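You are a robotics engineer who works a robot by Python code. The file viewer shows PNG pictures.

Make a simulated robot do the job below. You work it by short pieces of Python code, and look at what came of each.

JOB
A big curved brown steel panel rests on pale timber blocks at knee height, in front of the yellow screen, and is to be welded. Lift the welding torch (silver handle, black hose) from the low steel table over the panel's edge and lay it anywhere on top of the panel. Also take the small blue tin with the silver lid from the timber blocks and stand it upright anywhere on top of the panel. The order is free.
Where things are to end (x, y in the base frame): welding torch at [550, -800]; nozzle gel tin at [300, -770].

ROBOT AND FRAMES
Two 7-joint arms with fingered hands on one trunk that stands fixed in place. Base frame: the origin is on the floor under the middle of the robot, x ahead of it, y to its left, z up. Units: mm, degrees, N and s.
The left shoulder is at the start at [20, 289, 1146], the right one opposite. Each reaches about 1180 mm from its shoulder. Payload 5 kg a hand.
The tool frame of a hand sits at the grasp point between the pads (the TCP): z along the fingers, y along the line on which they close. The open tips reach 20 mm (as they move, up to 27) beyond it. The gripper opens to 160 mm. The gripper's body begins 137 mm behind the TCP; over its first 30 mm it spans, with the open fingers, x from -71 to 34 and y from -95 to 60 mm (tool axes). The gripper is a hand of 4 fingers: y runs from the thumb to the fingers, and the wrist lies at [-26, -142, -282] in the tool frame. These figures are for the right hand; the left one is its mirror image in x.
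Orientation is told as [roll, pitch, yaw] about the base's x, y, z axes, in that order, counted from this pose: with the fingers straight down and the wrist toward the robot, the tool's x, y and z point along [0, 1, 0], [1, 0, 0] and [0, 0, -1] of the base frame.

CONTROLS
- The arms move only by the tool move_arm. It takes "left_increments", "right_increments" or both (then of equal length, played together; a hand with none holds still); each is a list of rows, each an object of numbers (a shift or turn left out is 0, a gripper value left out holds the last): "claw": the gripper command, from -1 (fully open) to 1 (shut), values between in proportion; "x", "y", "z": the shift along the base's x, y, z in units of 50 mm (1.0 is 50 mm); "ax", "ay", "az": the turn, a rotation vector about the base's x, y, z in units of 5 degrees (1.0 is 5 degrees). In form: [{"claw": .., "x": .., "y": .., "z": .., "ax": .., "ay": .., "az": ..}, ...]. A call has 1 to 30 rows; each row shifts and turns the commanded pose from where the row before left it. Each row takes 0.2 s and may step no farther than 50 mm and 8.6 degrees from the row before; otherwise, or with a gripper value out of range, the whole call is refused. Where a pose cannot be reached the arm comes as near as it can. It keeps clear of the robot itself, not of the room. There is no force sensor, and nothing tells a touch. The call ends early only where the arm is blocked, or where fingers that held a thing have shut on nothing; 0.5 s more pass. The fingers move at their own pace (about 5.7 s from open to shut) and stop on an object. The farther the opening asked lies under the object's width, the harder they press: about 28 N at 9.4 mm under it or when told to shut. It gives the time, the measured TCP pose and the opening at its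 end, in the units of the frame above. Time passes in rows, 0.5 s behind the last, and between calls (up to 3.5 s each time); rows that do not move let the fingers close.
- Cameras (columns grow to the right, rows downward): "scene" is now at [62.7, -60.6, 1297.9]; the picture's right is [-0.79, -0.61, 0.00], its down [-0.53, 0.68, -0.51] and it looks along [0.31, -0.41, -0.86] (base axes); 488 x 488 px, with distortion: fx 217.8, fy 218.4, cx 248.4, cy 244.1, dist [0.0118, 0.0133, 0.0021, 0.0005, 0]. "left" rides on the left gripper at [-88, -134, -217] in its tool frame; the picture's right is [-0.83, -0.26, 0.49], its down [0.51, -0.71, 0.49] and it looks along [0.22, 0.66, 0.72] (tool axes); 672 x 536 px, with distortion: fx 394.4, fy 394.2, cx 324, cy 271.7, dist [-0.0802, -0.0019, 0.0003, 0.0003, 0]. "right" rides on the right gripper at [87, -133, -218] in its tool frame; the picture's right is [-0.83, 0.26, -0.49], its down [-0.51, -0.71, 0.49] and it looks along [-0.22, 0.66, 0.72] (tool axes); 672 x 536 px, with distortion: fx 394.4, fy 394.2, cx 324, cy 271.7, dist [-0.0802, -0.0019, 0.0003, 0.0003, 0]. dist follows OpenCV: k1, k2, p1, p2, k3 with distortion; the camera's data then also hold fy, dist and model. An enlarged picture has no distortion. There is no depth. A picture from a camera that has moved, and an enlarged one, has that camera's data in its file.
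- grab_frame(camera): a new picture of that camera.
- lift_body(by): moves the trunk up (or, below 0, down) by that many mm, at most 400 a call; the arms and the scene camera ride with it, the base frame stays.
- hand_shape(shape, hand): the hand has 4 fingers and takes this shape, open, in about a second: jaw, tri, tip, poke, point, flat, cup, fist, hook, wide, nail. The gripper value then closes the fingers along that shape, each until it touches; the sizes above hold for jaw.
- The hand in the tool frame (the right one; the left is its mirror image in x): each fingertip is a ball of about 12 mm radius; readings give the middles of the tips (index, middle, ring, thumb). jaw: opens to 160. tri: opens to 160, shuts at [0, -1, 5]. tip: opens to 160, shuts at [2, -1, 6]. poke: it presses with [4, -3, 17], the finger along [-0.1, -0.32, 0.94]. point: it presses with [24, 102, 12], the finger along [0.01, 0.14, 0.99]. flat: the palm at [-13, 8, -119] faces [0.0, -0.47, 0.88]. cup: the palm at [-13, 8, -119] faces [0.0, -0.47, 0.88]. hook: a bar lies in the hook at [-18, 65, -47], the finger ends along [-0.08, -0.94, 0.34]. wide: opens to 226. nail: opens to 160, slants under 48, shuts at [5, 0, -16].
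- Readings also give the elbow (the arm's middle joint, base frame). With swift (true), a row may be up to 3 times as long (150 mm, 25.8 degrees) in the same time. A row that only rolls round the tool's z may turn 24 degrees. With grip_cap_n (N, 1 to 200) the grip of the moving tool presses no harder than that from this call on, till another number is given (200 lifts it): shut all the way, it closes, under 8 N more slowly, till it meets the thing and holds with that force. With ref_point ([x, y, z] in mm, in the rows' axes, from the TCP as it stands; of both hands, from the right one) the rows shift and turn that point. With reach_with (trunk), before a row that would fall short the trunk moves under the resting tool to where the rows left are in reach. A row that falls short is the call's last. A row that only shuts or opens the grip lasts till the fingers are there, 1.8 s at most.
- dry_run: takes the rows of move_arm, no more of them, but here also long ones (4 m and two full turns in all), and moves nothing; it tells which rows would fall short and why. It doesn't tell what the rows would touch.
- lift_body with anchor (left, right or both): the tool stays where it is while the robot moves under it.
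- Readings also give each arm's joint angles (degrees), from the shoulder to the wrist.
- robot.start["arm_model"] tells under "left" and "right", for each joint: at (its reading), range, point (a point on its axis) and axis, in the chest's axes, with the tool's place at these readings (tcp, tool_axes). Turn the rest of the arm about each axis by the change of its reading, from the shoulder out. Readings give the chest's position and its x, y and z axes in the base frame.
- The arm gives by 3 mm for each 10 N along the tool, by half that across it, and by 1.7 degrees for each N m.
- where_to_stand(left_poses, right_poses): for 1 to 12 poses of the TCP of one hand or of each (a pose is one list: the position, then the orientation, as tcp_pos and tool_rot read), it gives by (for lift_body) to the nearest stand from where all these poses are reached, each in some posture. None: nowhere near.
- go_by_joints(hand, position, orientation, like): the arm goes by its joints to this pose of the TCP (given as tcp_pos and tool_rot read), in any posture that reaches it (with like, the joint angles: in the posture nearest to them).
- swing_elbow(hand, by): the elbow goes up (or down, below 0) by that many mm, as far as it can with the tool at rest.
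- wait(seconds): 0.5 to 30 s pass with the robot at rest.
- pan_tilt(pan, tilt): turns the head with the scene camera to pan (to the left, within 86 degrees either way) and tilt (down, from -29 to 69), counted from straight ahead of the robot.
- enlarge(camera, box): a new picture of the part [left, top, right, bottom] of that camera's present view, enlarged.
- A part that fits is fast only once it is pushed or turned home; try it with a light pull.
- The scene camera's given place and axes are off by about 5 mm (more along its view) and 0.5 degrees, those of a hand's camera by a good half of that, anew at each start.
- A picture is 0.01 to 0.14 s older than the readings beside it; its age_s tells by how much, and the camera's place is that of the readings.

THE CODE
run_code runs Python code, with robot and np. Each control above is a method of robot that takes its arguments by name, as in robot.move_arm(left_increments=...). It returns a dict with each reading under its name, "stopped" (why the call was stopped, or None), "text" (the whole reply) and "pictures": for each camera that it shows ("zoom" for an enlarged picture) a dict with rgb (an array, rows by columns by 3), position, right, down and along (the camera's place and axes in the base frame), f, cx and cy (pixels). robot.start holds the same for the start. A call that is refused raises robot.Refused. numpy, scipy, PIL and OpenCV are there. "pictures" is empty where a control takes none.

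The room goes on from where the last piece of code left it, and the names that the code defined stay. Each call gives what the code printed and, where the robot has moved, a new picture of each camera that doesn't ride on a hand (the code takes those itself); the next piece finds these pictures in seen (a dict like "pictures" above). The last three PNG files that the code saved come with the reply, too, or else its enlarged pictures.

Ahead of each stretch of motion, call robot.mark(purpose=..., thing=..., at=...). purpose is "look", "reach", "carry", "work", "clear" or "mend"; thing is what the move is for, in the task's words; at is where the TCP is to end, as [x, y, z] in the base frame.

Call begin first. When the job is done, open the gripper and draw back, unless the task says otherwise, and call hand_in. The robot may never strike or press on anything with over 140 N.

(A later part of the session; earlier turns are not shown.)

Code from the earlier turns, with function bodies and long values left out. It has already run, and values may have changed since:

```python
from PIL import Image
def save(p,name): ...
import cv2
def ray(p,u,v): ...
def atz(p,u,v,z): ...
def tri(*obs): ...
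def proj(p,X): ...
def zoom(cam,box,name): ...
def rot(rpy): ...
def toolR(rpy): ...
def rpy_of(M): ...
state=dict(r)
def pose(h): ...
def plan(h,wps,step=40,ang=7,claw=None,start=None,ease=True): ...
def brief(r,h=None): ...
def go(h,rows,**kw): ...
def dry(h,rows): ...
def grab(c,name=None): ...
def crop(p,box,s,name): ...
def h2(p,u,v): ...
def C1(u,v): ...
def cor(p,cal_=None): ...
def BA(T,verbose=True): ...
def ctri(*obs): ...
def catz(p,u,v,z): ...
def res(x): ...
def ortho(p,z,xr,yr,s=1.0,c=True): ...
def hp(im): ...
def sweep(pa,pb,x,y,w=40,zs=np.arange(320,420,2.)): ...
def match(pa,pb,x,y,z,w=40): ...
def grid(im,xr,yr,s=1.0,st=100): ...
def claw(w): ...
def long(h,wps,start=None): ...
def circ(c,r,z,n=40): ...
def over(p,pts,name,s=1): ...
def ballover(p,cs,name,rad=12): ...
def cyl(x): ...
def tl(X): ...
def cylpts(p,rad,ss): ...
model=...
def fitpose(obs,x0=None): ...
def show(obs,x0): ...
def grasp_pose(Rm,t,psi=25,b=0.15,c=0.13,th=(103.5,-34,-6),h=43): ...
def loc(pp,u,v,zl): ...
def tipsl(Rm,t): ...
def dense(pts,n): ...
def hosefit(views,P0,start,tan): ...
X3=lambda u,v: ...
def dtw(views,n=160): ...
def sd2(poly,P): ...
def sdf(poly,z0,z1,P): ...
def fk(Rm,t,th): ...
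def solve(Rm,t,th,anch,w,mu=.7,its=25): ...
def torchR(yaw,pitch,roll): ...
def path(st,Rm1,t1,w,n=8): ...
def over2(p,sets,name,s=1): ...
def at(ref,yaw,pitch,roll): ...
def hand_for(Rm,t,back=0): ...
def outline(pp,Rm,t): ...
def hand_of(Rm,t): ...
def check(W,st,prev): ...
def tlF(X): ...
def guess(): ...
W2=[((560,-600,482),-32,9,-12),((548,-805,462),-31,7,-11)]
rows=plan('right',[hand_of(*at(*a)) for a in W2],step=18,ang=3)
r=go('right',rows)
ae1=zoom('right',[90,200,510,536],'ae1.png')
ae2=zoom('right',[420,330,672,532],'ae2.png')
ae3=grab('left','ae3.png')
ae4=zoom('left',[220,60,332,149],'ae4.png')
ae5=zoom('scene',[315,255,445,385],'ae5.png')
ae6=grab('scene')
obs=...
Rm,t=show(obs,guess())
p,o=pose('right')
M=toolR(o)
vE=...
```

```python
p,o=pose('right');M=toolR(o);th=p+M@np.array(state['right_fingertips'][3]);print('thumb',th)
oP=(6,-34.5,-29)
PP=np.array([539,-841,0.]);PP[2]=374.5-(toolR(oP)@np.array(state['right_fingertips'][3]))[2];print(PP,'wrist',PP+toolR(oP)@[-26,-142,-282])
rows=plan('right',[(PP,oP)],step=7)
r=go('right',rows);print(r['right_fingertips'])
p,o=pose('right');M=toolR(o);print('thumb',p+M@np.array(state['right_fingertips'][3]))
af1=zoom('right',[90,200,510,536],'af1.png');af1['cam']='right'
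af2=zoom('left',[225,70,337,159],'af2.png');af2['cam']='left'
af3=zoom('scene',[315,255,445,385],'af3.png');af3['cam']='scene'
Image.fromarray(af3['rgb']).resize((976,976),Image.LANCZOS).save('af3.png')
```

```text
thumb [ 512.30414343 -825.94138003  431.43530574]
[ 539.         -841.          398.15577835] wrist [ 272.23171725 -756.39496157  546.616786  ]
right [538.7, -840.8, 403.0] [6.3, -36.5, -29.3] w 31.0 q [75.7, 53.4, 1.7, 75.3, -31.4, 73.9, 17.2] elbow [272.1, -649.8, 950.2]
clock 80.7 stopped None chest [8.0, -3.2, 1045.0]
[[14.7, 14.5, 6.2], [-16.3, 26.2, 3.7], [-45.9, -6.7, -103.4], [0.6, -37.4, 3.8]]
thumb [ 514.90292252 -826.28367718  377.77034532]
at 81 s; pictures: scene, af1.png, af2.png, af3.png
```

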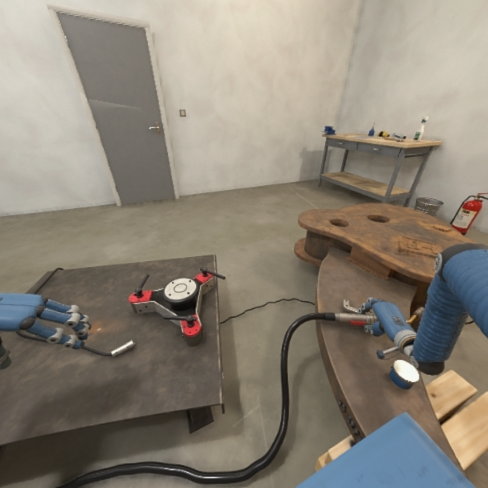

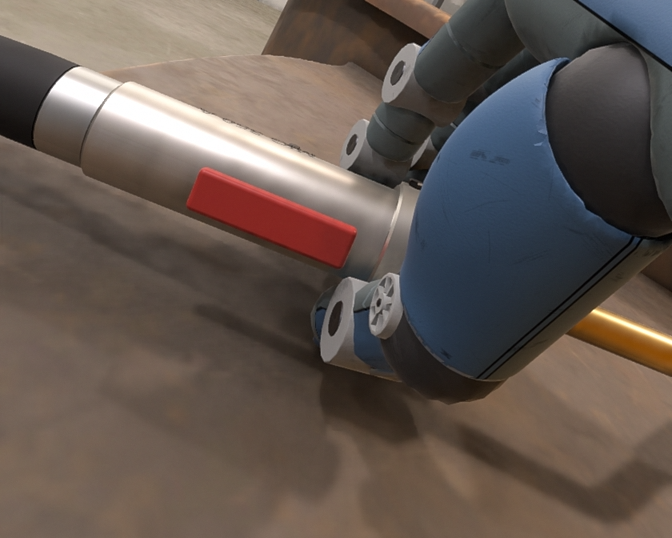

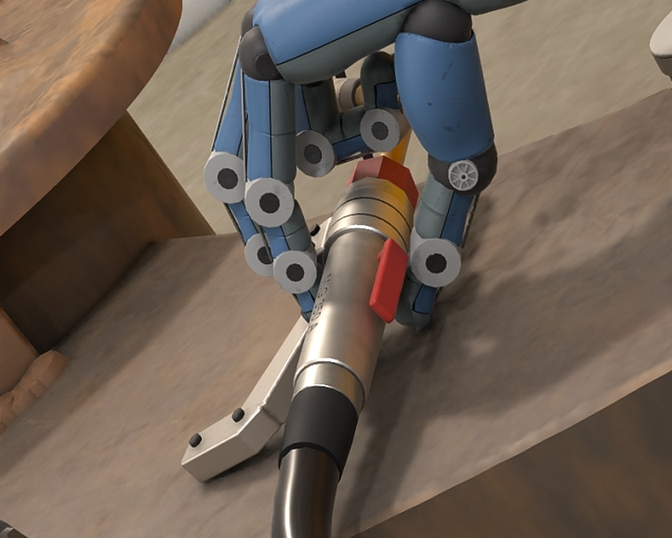

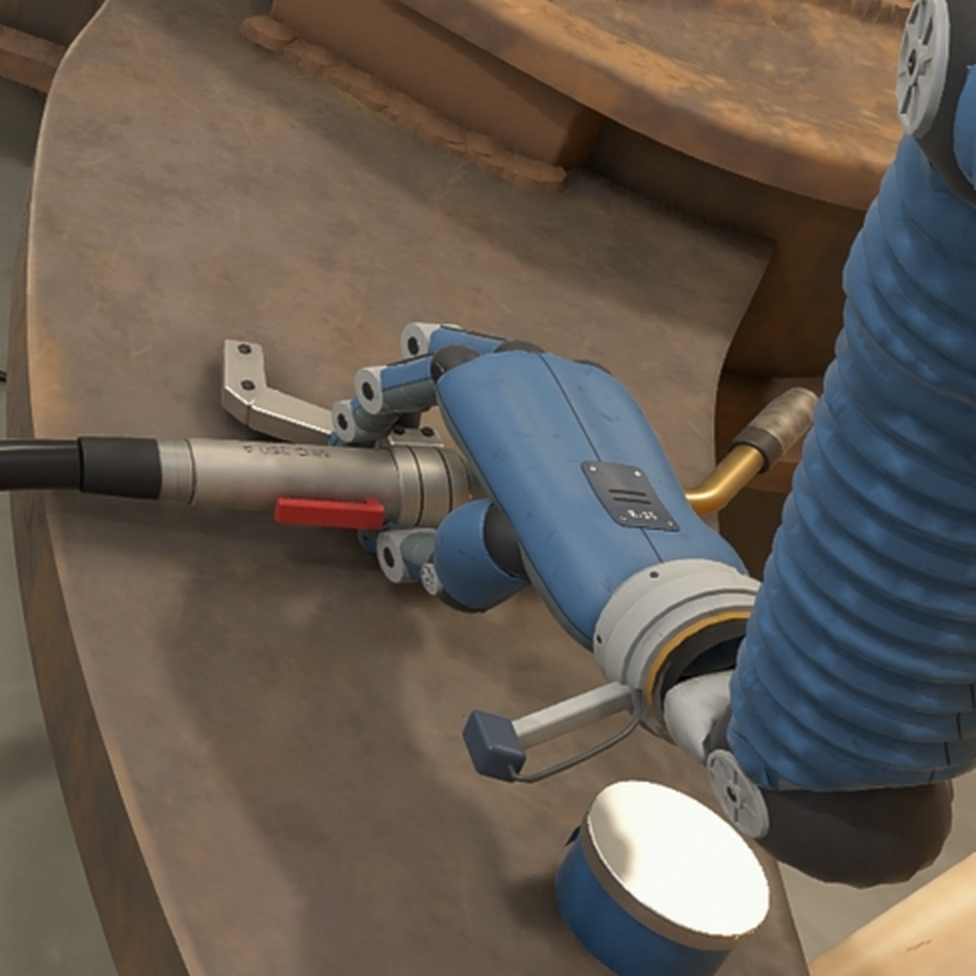

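```python
obs=[('k1',af2,195,440),('k2',af2,238,414),('k1',*h2(af3,244,349)),('k2',*h2(af3,247,385)),('tip',*h2(af3,811,394)),('bend',*h2(af3,705,499)),('t_rl',af1,188,206),('t_fl',af1,341,267),('t_ru',af1,201,173),('t_fu',af1,356,234),('A',af2,314,327)]
Rm,t=show(obs,guess());tipsl(Rm,t)
print('ref',(Rm@[65,5,0]+t).round(),'tail',(t-83*Rm[:,0]).round(),'tip',(Rm@model['tip']+t).round(),'brk',(Rm@[40,145,-28]+t).round())
p,o=pose('right');M=toolR(oP);near=-M[:,1]*[1,1,0];near/=np.linalg.norm(near)
robot.mark(purpose='clear',thing='welding torch',at=[480,-790,540])
rows=[{'claw':claw(40)}]
for wd in np.arange(44,101,4):
    d=near*0.5+[0,0,1.15];rows.append({'claw':float(claw(wd)),'x':float(d[0]/50),'y':float(d[1]/50),'z':float(d[2]/50)})
r=go('right',rows);print(r['right_fingertips'])
p,o=pose('right');M=toolR(o);print('thumb',p+M@np.array(state['right_fingertips'][3]))
ag1=zoom('right',[90,200,510,536],'ag1.png');ag1['cam']='right'
ag2=zoom('left',[225,70,337,159],'ag2.png');ag2['cam']='left'
ag3=zoom('scene',[315,255,445,385],'ag3.png');ag3['cam']='scene'
Image.fromarray(ag3['rgb']).resize((976,976),Image.LANCZOS).save('ag3.png')
```

```text
[ 580.9 -749.   399.3] 1.8 pitch 7.2 roll -8.2 yaw -32.8
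[array([84.3, 27.7,  2.2]), array([115.3,  39.1,   6.2]), array([169.3, -53.4,  50.5]), array([ 97.3,  -8.5, -35.5])]
ref [ 550. -806.  407.] tail [ 626. -680.  389.] tip [  467. -1134.   422.] brk [ 673. -863.  356.]
right [534.6, -840.0, 421.3] [7.0, -34.5, -29.9] w 109.1 q [81.6, 54.8, -2.0, 79.0, -33.5, 71.6, 17.4] elbow [269.6, -654.7, 975.6]
clock 85.0 stopped None chest [5.7, -2.0, 1046.1]
[[15.8, 62.5, 6.0], [-14.7, 61.9, 6.7], [-44.3, -10.7, -87.1], [0.0, -72.4, 5.1]]
thumb [ 485.67044182 -811.14729228  376.12047373]
at 86 s; pictures: scene, ag1.png, ag2.png, ag3.png
```

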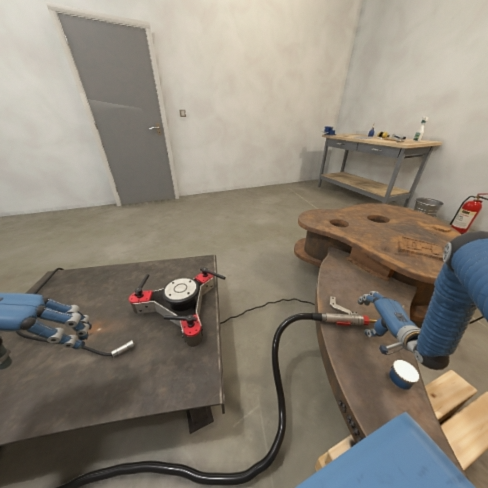

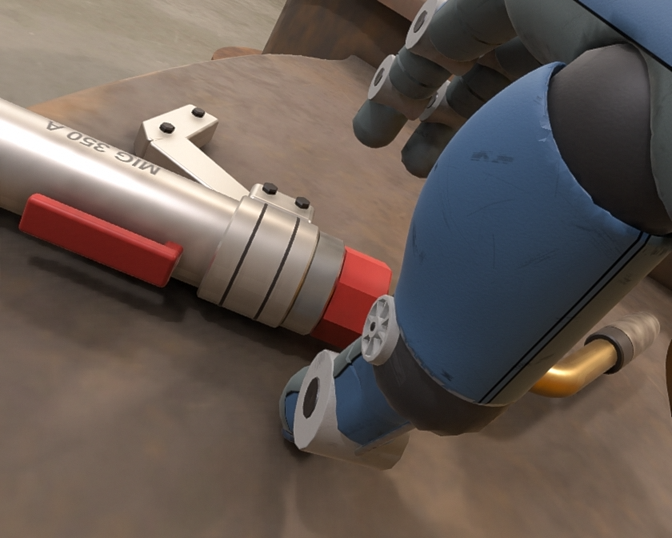

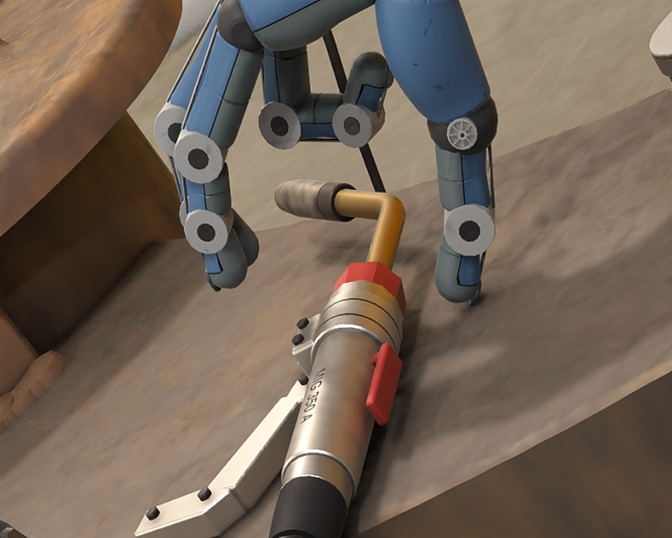

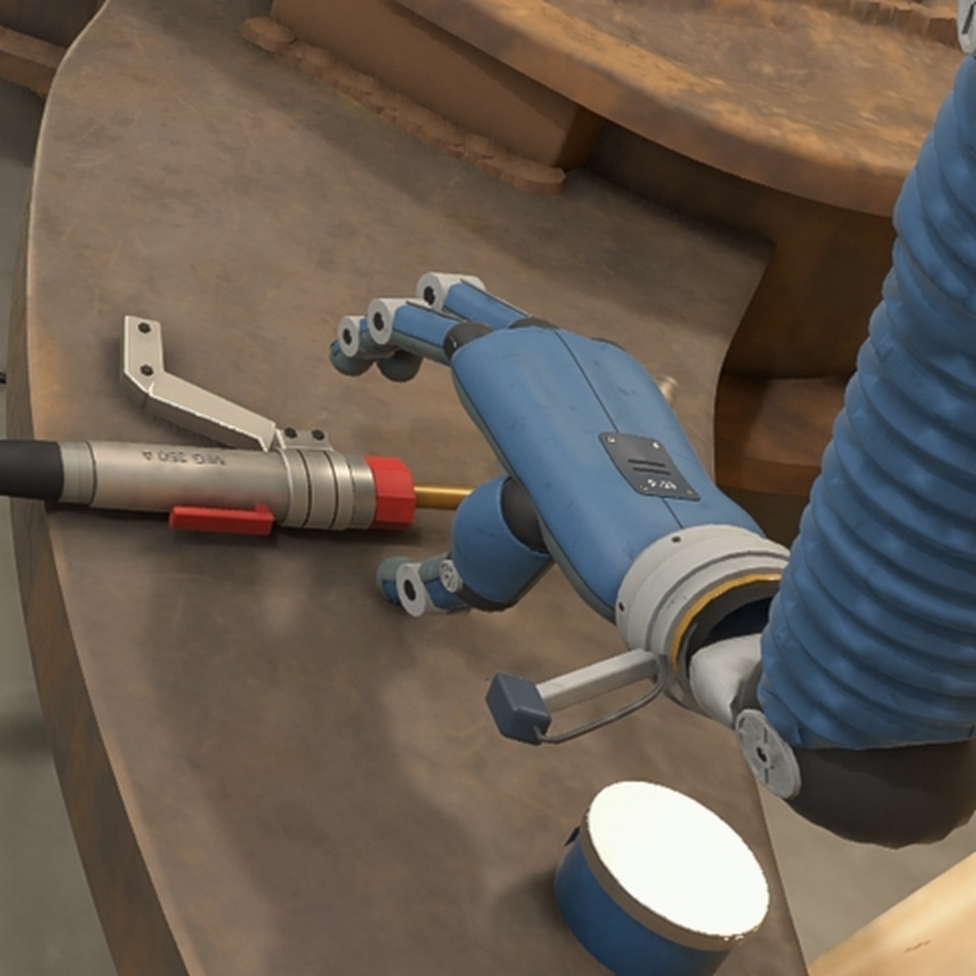

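```python
obs=[('k1',ag2,152,513),('k2',ag2,205,493),('k3',ag2,302,322),('k4',ag2,297,338),('k1',*h2(ag3,144,328)),('k2',*h2(ag3,146,371)),('k3',*h2(ag3,317,434)),('k1',ag1,198,112),('k2',ag1,167,128),('k3',ag1,302,203),('k4',ag1,269,189),('tip',ag2,275,195),('tip',ag1,657,322)]
Rm,t=show(obs,guess());tipsl(Rm,t)
print('ref',(Rm@[65,5,0]+t).round(),'com',(Rm@[86,16,0]+t).round(),'tail',(t-83*Rm[:,0]).round(),'tip',(Rm@model['tip']+t).round())
def shift(a,b,box):
    A=a['rgb'][box[1]:box[3],box[0]:box[2]];m=cv2.matchTemplate(b['rgb'],A,cv2.TM_CCOEFF_NORMED);i,j=np.unravel_index(m.argmax(),m.shape)
    sub=lambda l,c,r_:0.5*(l-r_)/(l-2*c+r_)
    return round(float(j+sub(*m[i,j-1:j+2])-box[0]),2),round(float(i+sub(*m[i-1:i+2,j])-box[1]),2),round(float(m.max()),3)
ah0=zoom('right',[90,200,510,536],'ah0.png');print('now',shift(ag1,ah0,(200,170,330,300)))
r=robot.wait(seconds=4);state.update(r);print(r['clock'])
ah1=zoom('right',[90,200,510,536],'ah1.png');ah1['cam']='right';print('after 4 s',shift(ag1,ah1,(200,170,330,300)),'background',shift(ag1,ah1,(200,10,330,70)))
```

```text
[ 617.6 -705.4  377.8] 5.0 pitch 3.6 roll 2.5 yaw -30.2
[array([145.8,  52.6,  64.3]), array([175.7,  54.5,  58.3]), array([219. , -54.4,  93.2]), array([157.3, -61.3,  -8.8])]
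ref [ 589. -764.  382.] com [ 588. -788.  384.] tail [ 659. -634.  373.] tip [  524. -1096.   398.]
now (0.77, -1.84, 0.995)
89.9
after 4 s (2.14, -4.19, 0.994) background (1.28, -2.69, 0.996)
at 90 s; pictures: scene, ah0.png, ah1.png
```

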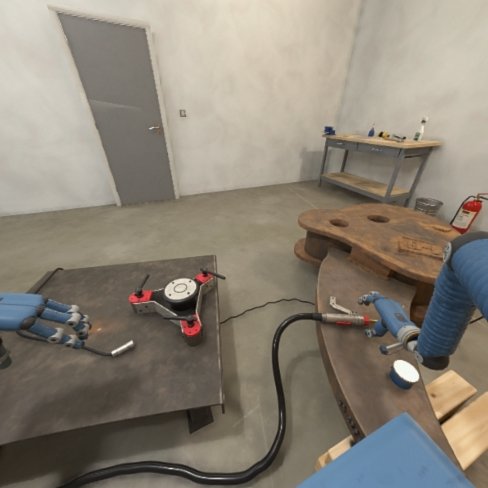

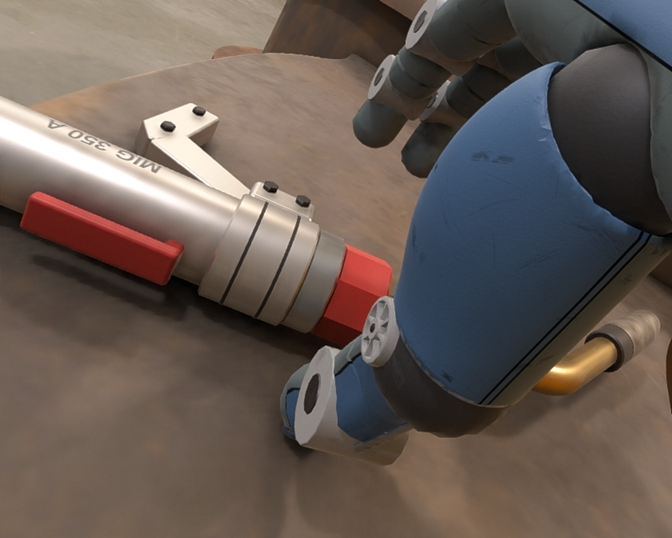

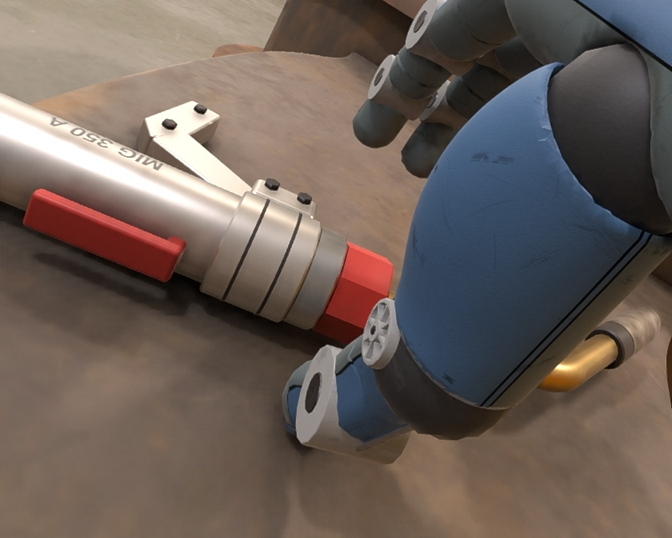

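```python
p,o=pose('right')
robot.mark(purpose='clear',thing='welding torch',at=[490,-760,640])
rows=plan('right',[(p+[-8,5,60],o),((490,-760,640),(0,-15,-15))],step=30,ang=5)
for i,row in enumerate(rows):
    if i>=2: row['claw']=-1.0
r=go('right',rows)
ai1=zoom('left',[215,40,425,208],'ai1.png');ai1['cam']='left'
r=robot.wait(seconds=3);state.update(r)
ai2=zoom('left',[215,40,425,208],'ai1.png');ai2['cam']='left'
print('torch',shift(ai1,ai2,(120,230,220,360)),'timber',shift(ai1,ai2,(500,170,660,330)))
ai3=zoom('scene',[290,250,440,400],'ai3.png');ai3['cam']='scene'
ai4=grab('right','ai4.png');ai4['cam']='right'
print('tin lid centre',catz(*h2(ag3,678,860),417.5).round())
```

```text
right [488.7, -758.5, 639.5] [-0.4, -15.7, -14.7] w 149.9 q [130.8, 35.7, -46.7, 113.0, -51.3, 57.5, 23.1] elbow [302.1, -568.5, 1258.1]
clock 93.2 stopped None chest [7.1, -1.4, 1046.9]
torch (-0.0, 0.03, 0.998) timber (-0.01, 0.01, 0.999)
tin lid centre [ 297. -770.  418.]
at 99 s; pictures: scene, ai1.png, ai3.png, ai4.png
```

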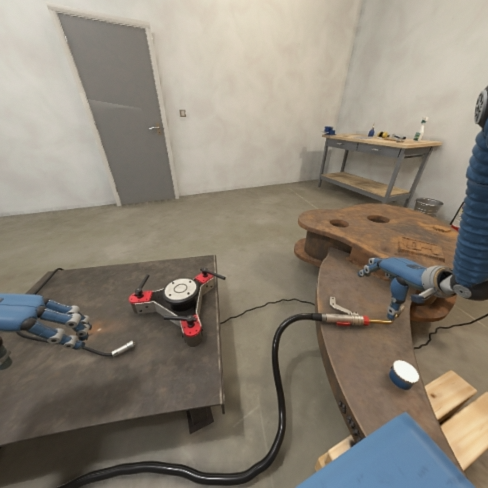

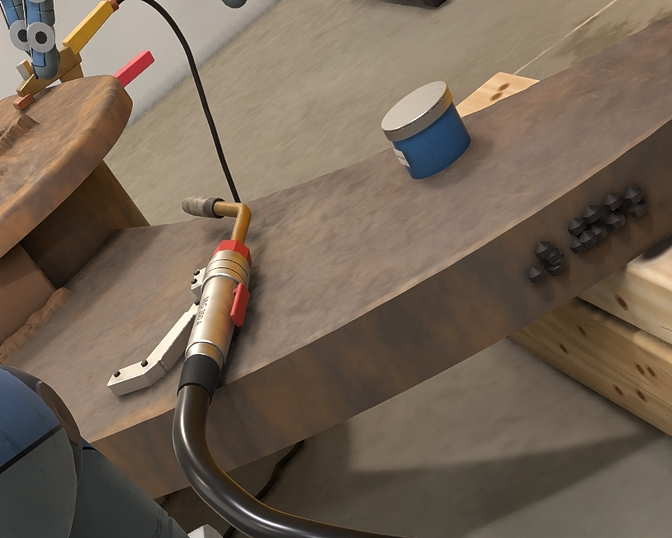

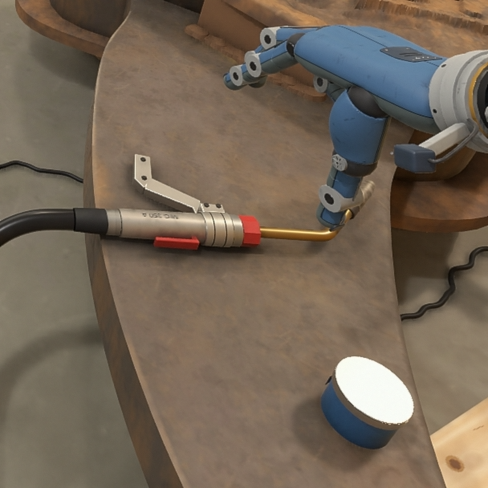

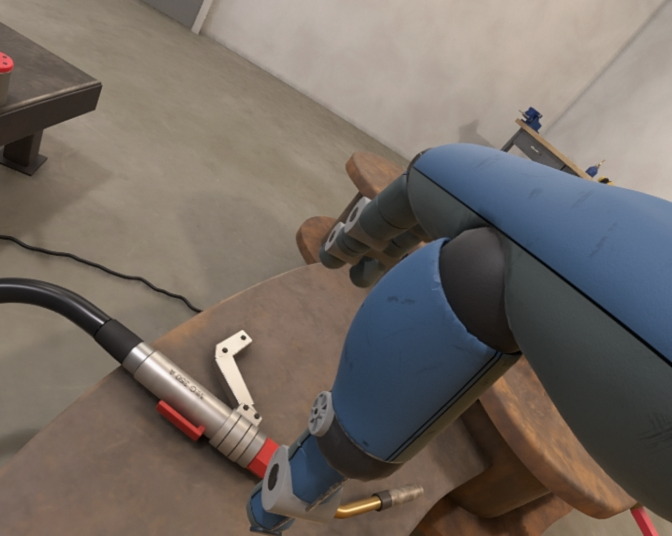

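Request:
hand_in()

```text
Handed in.
```

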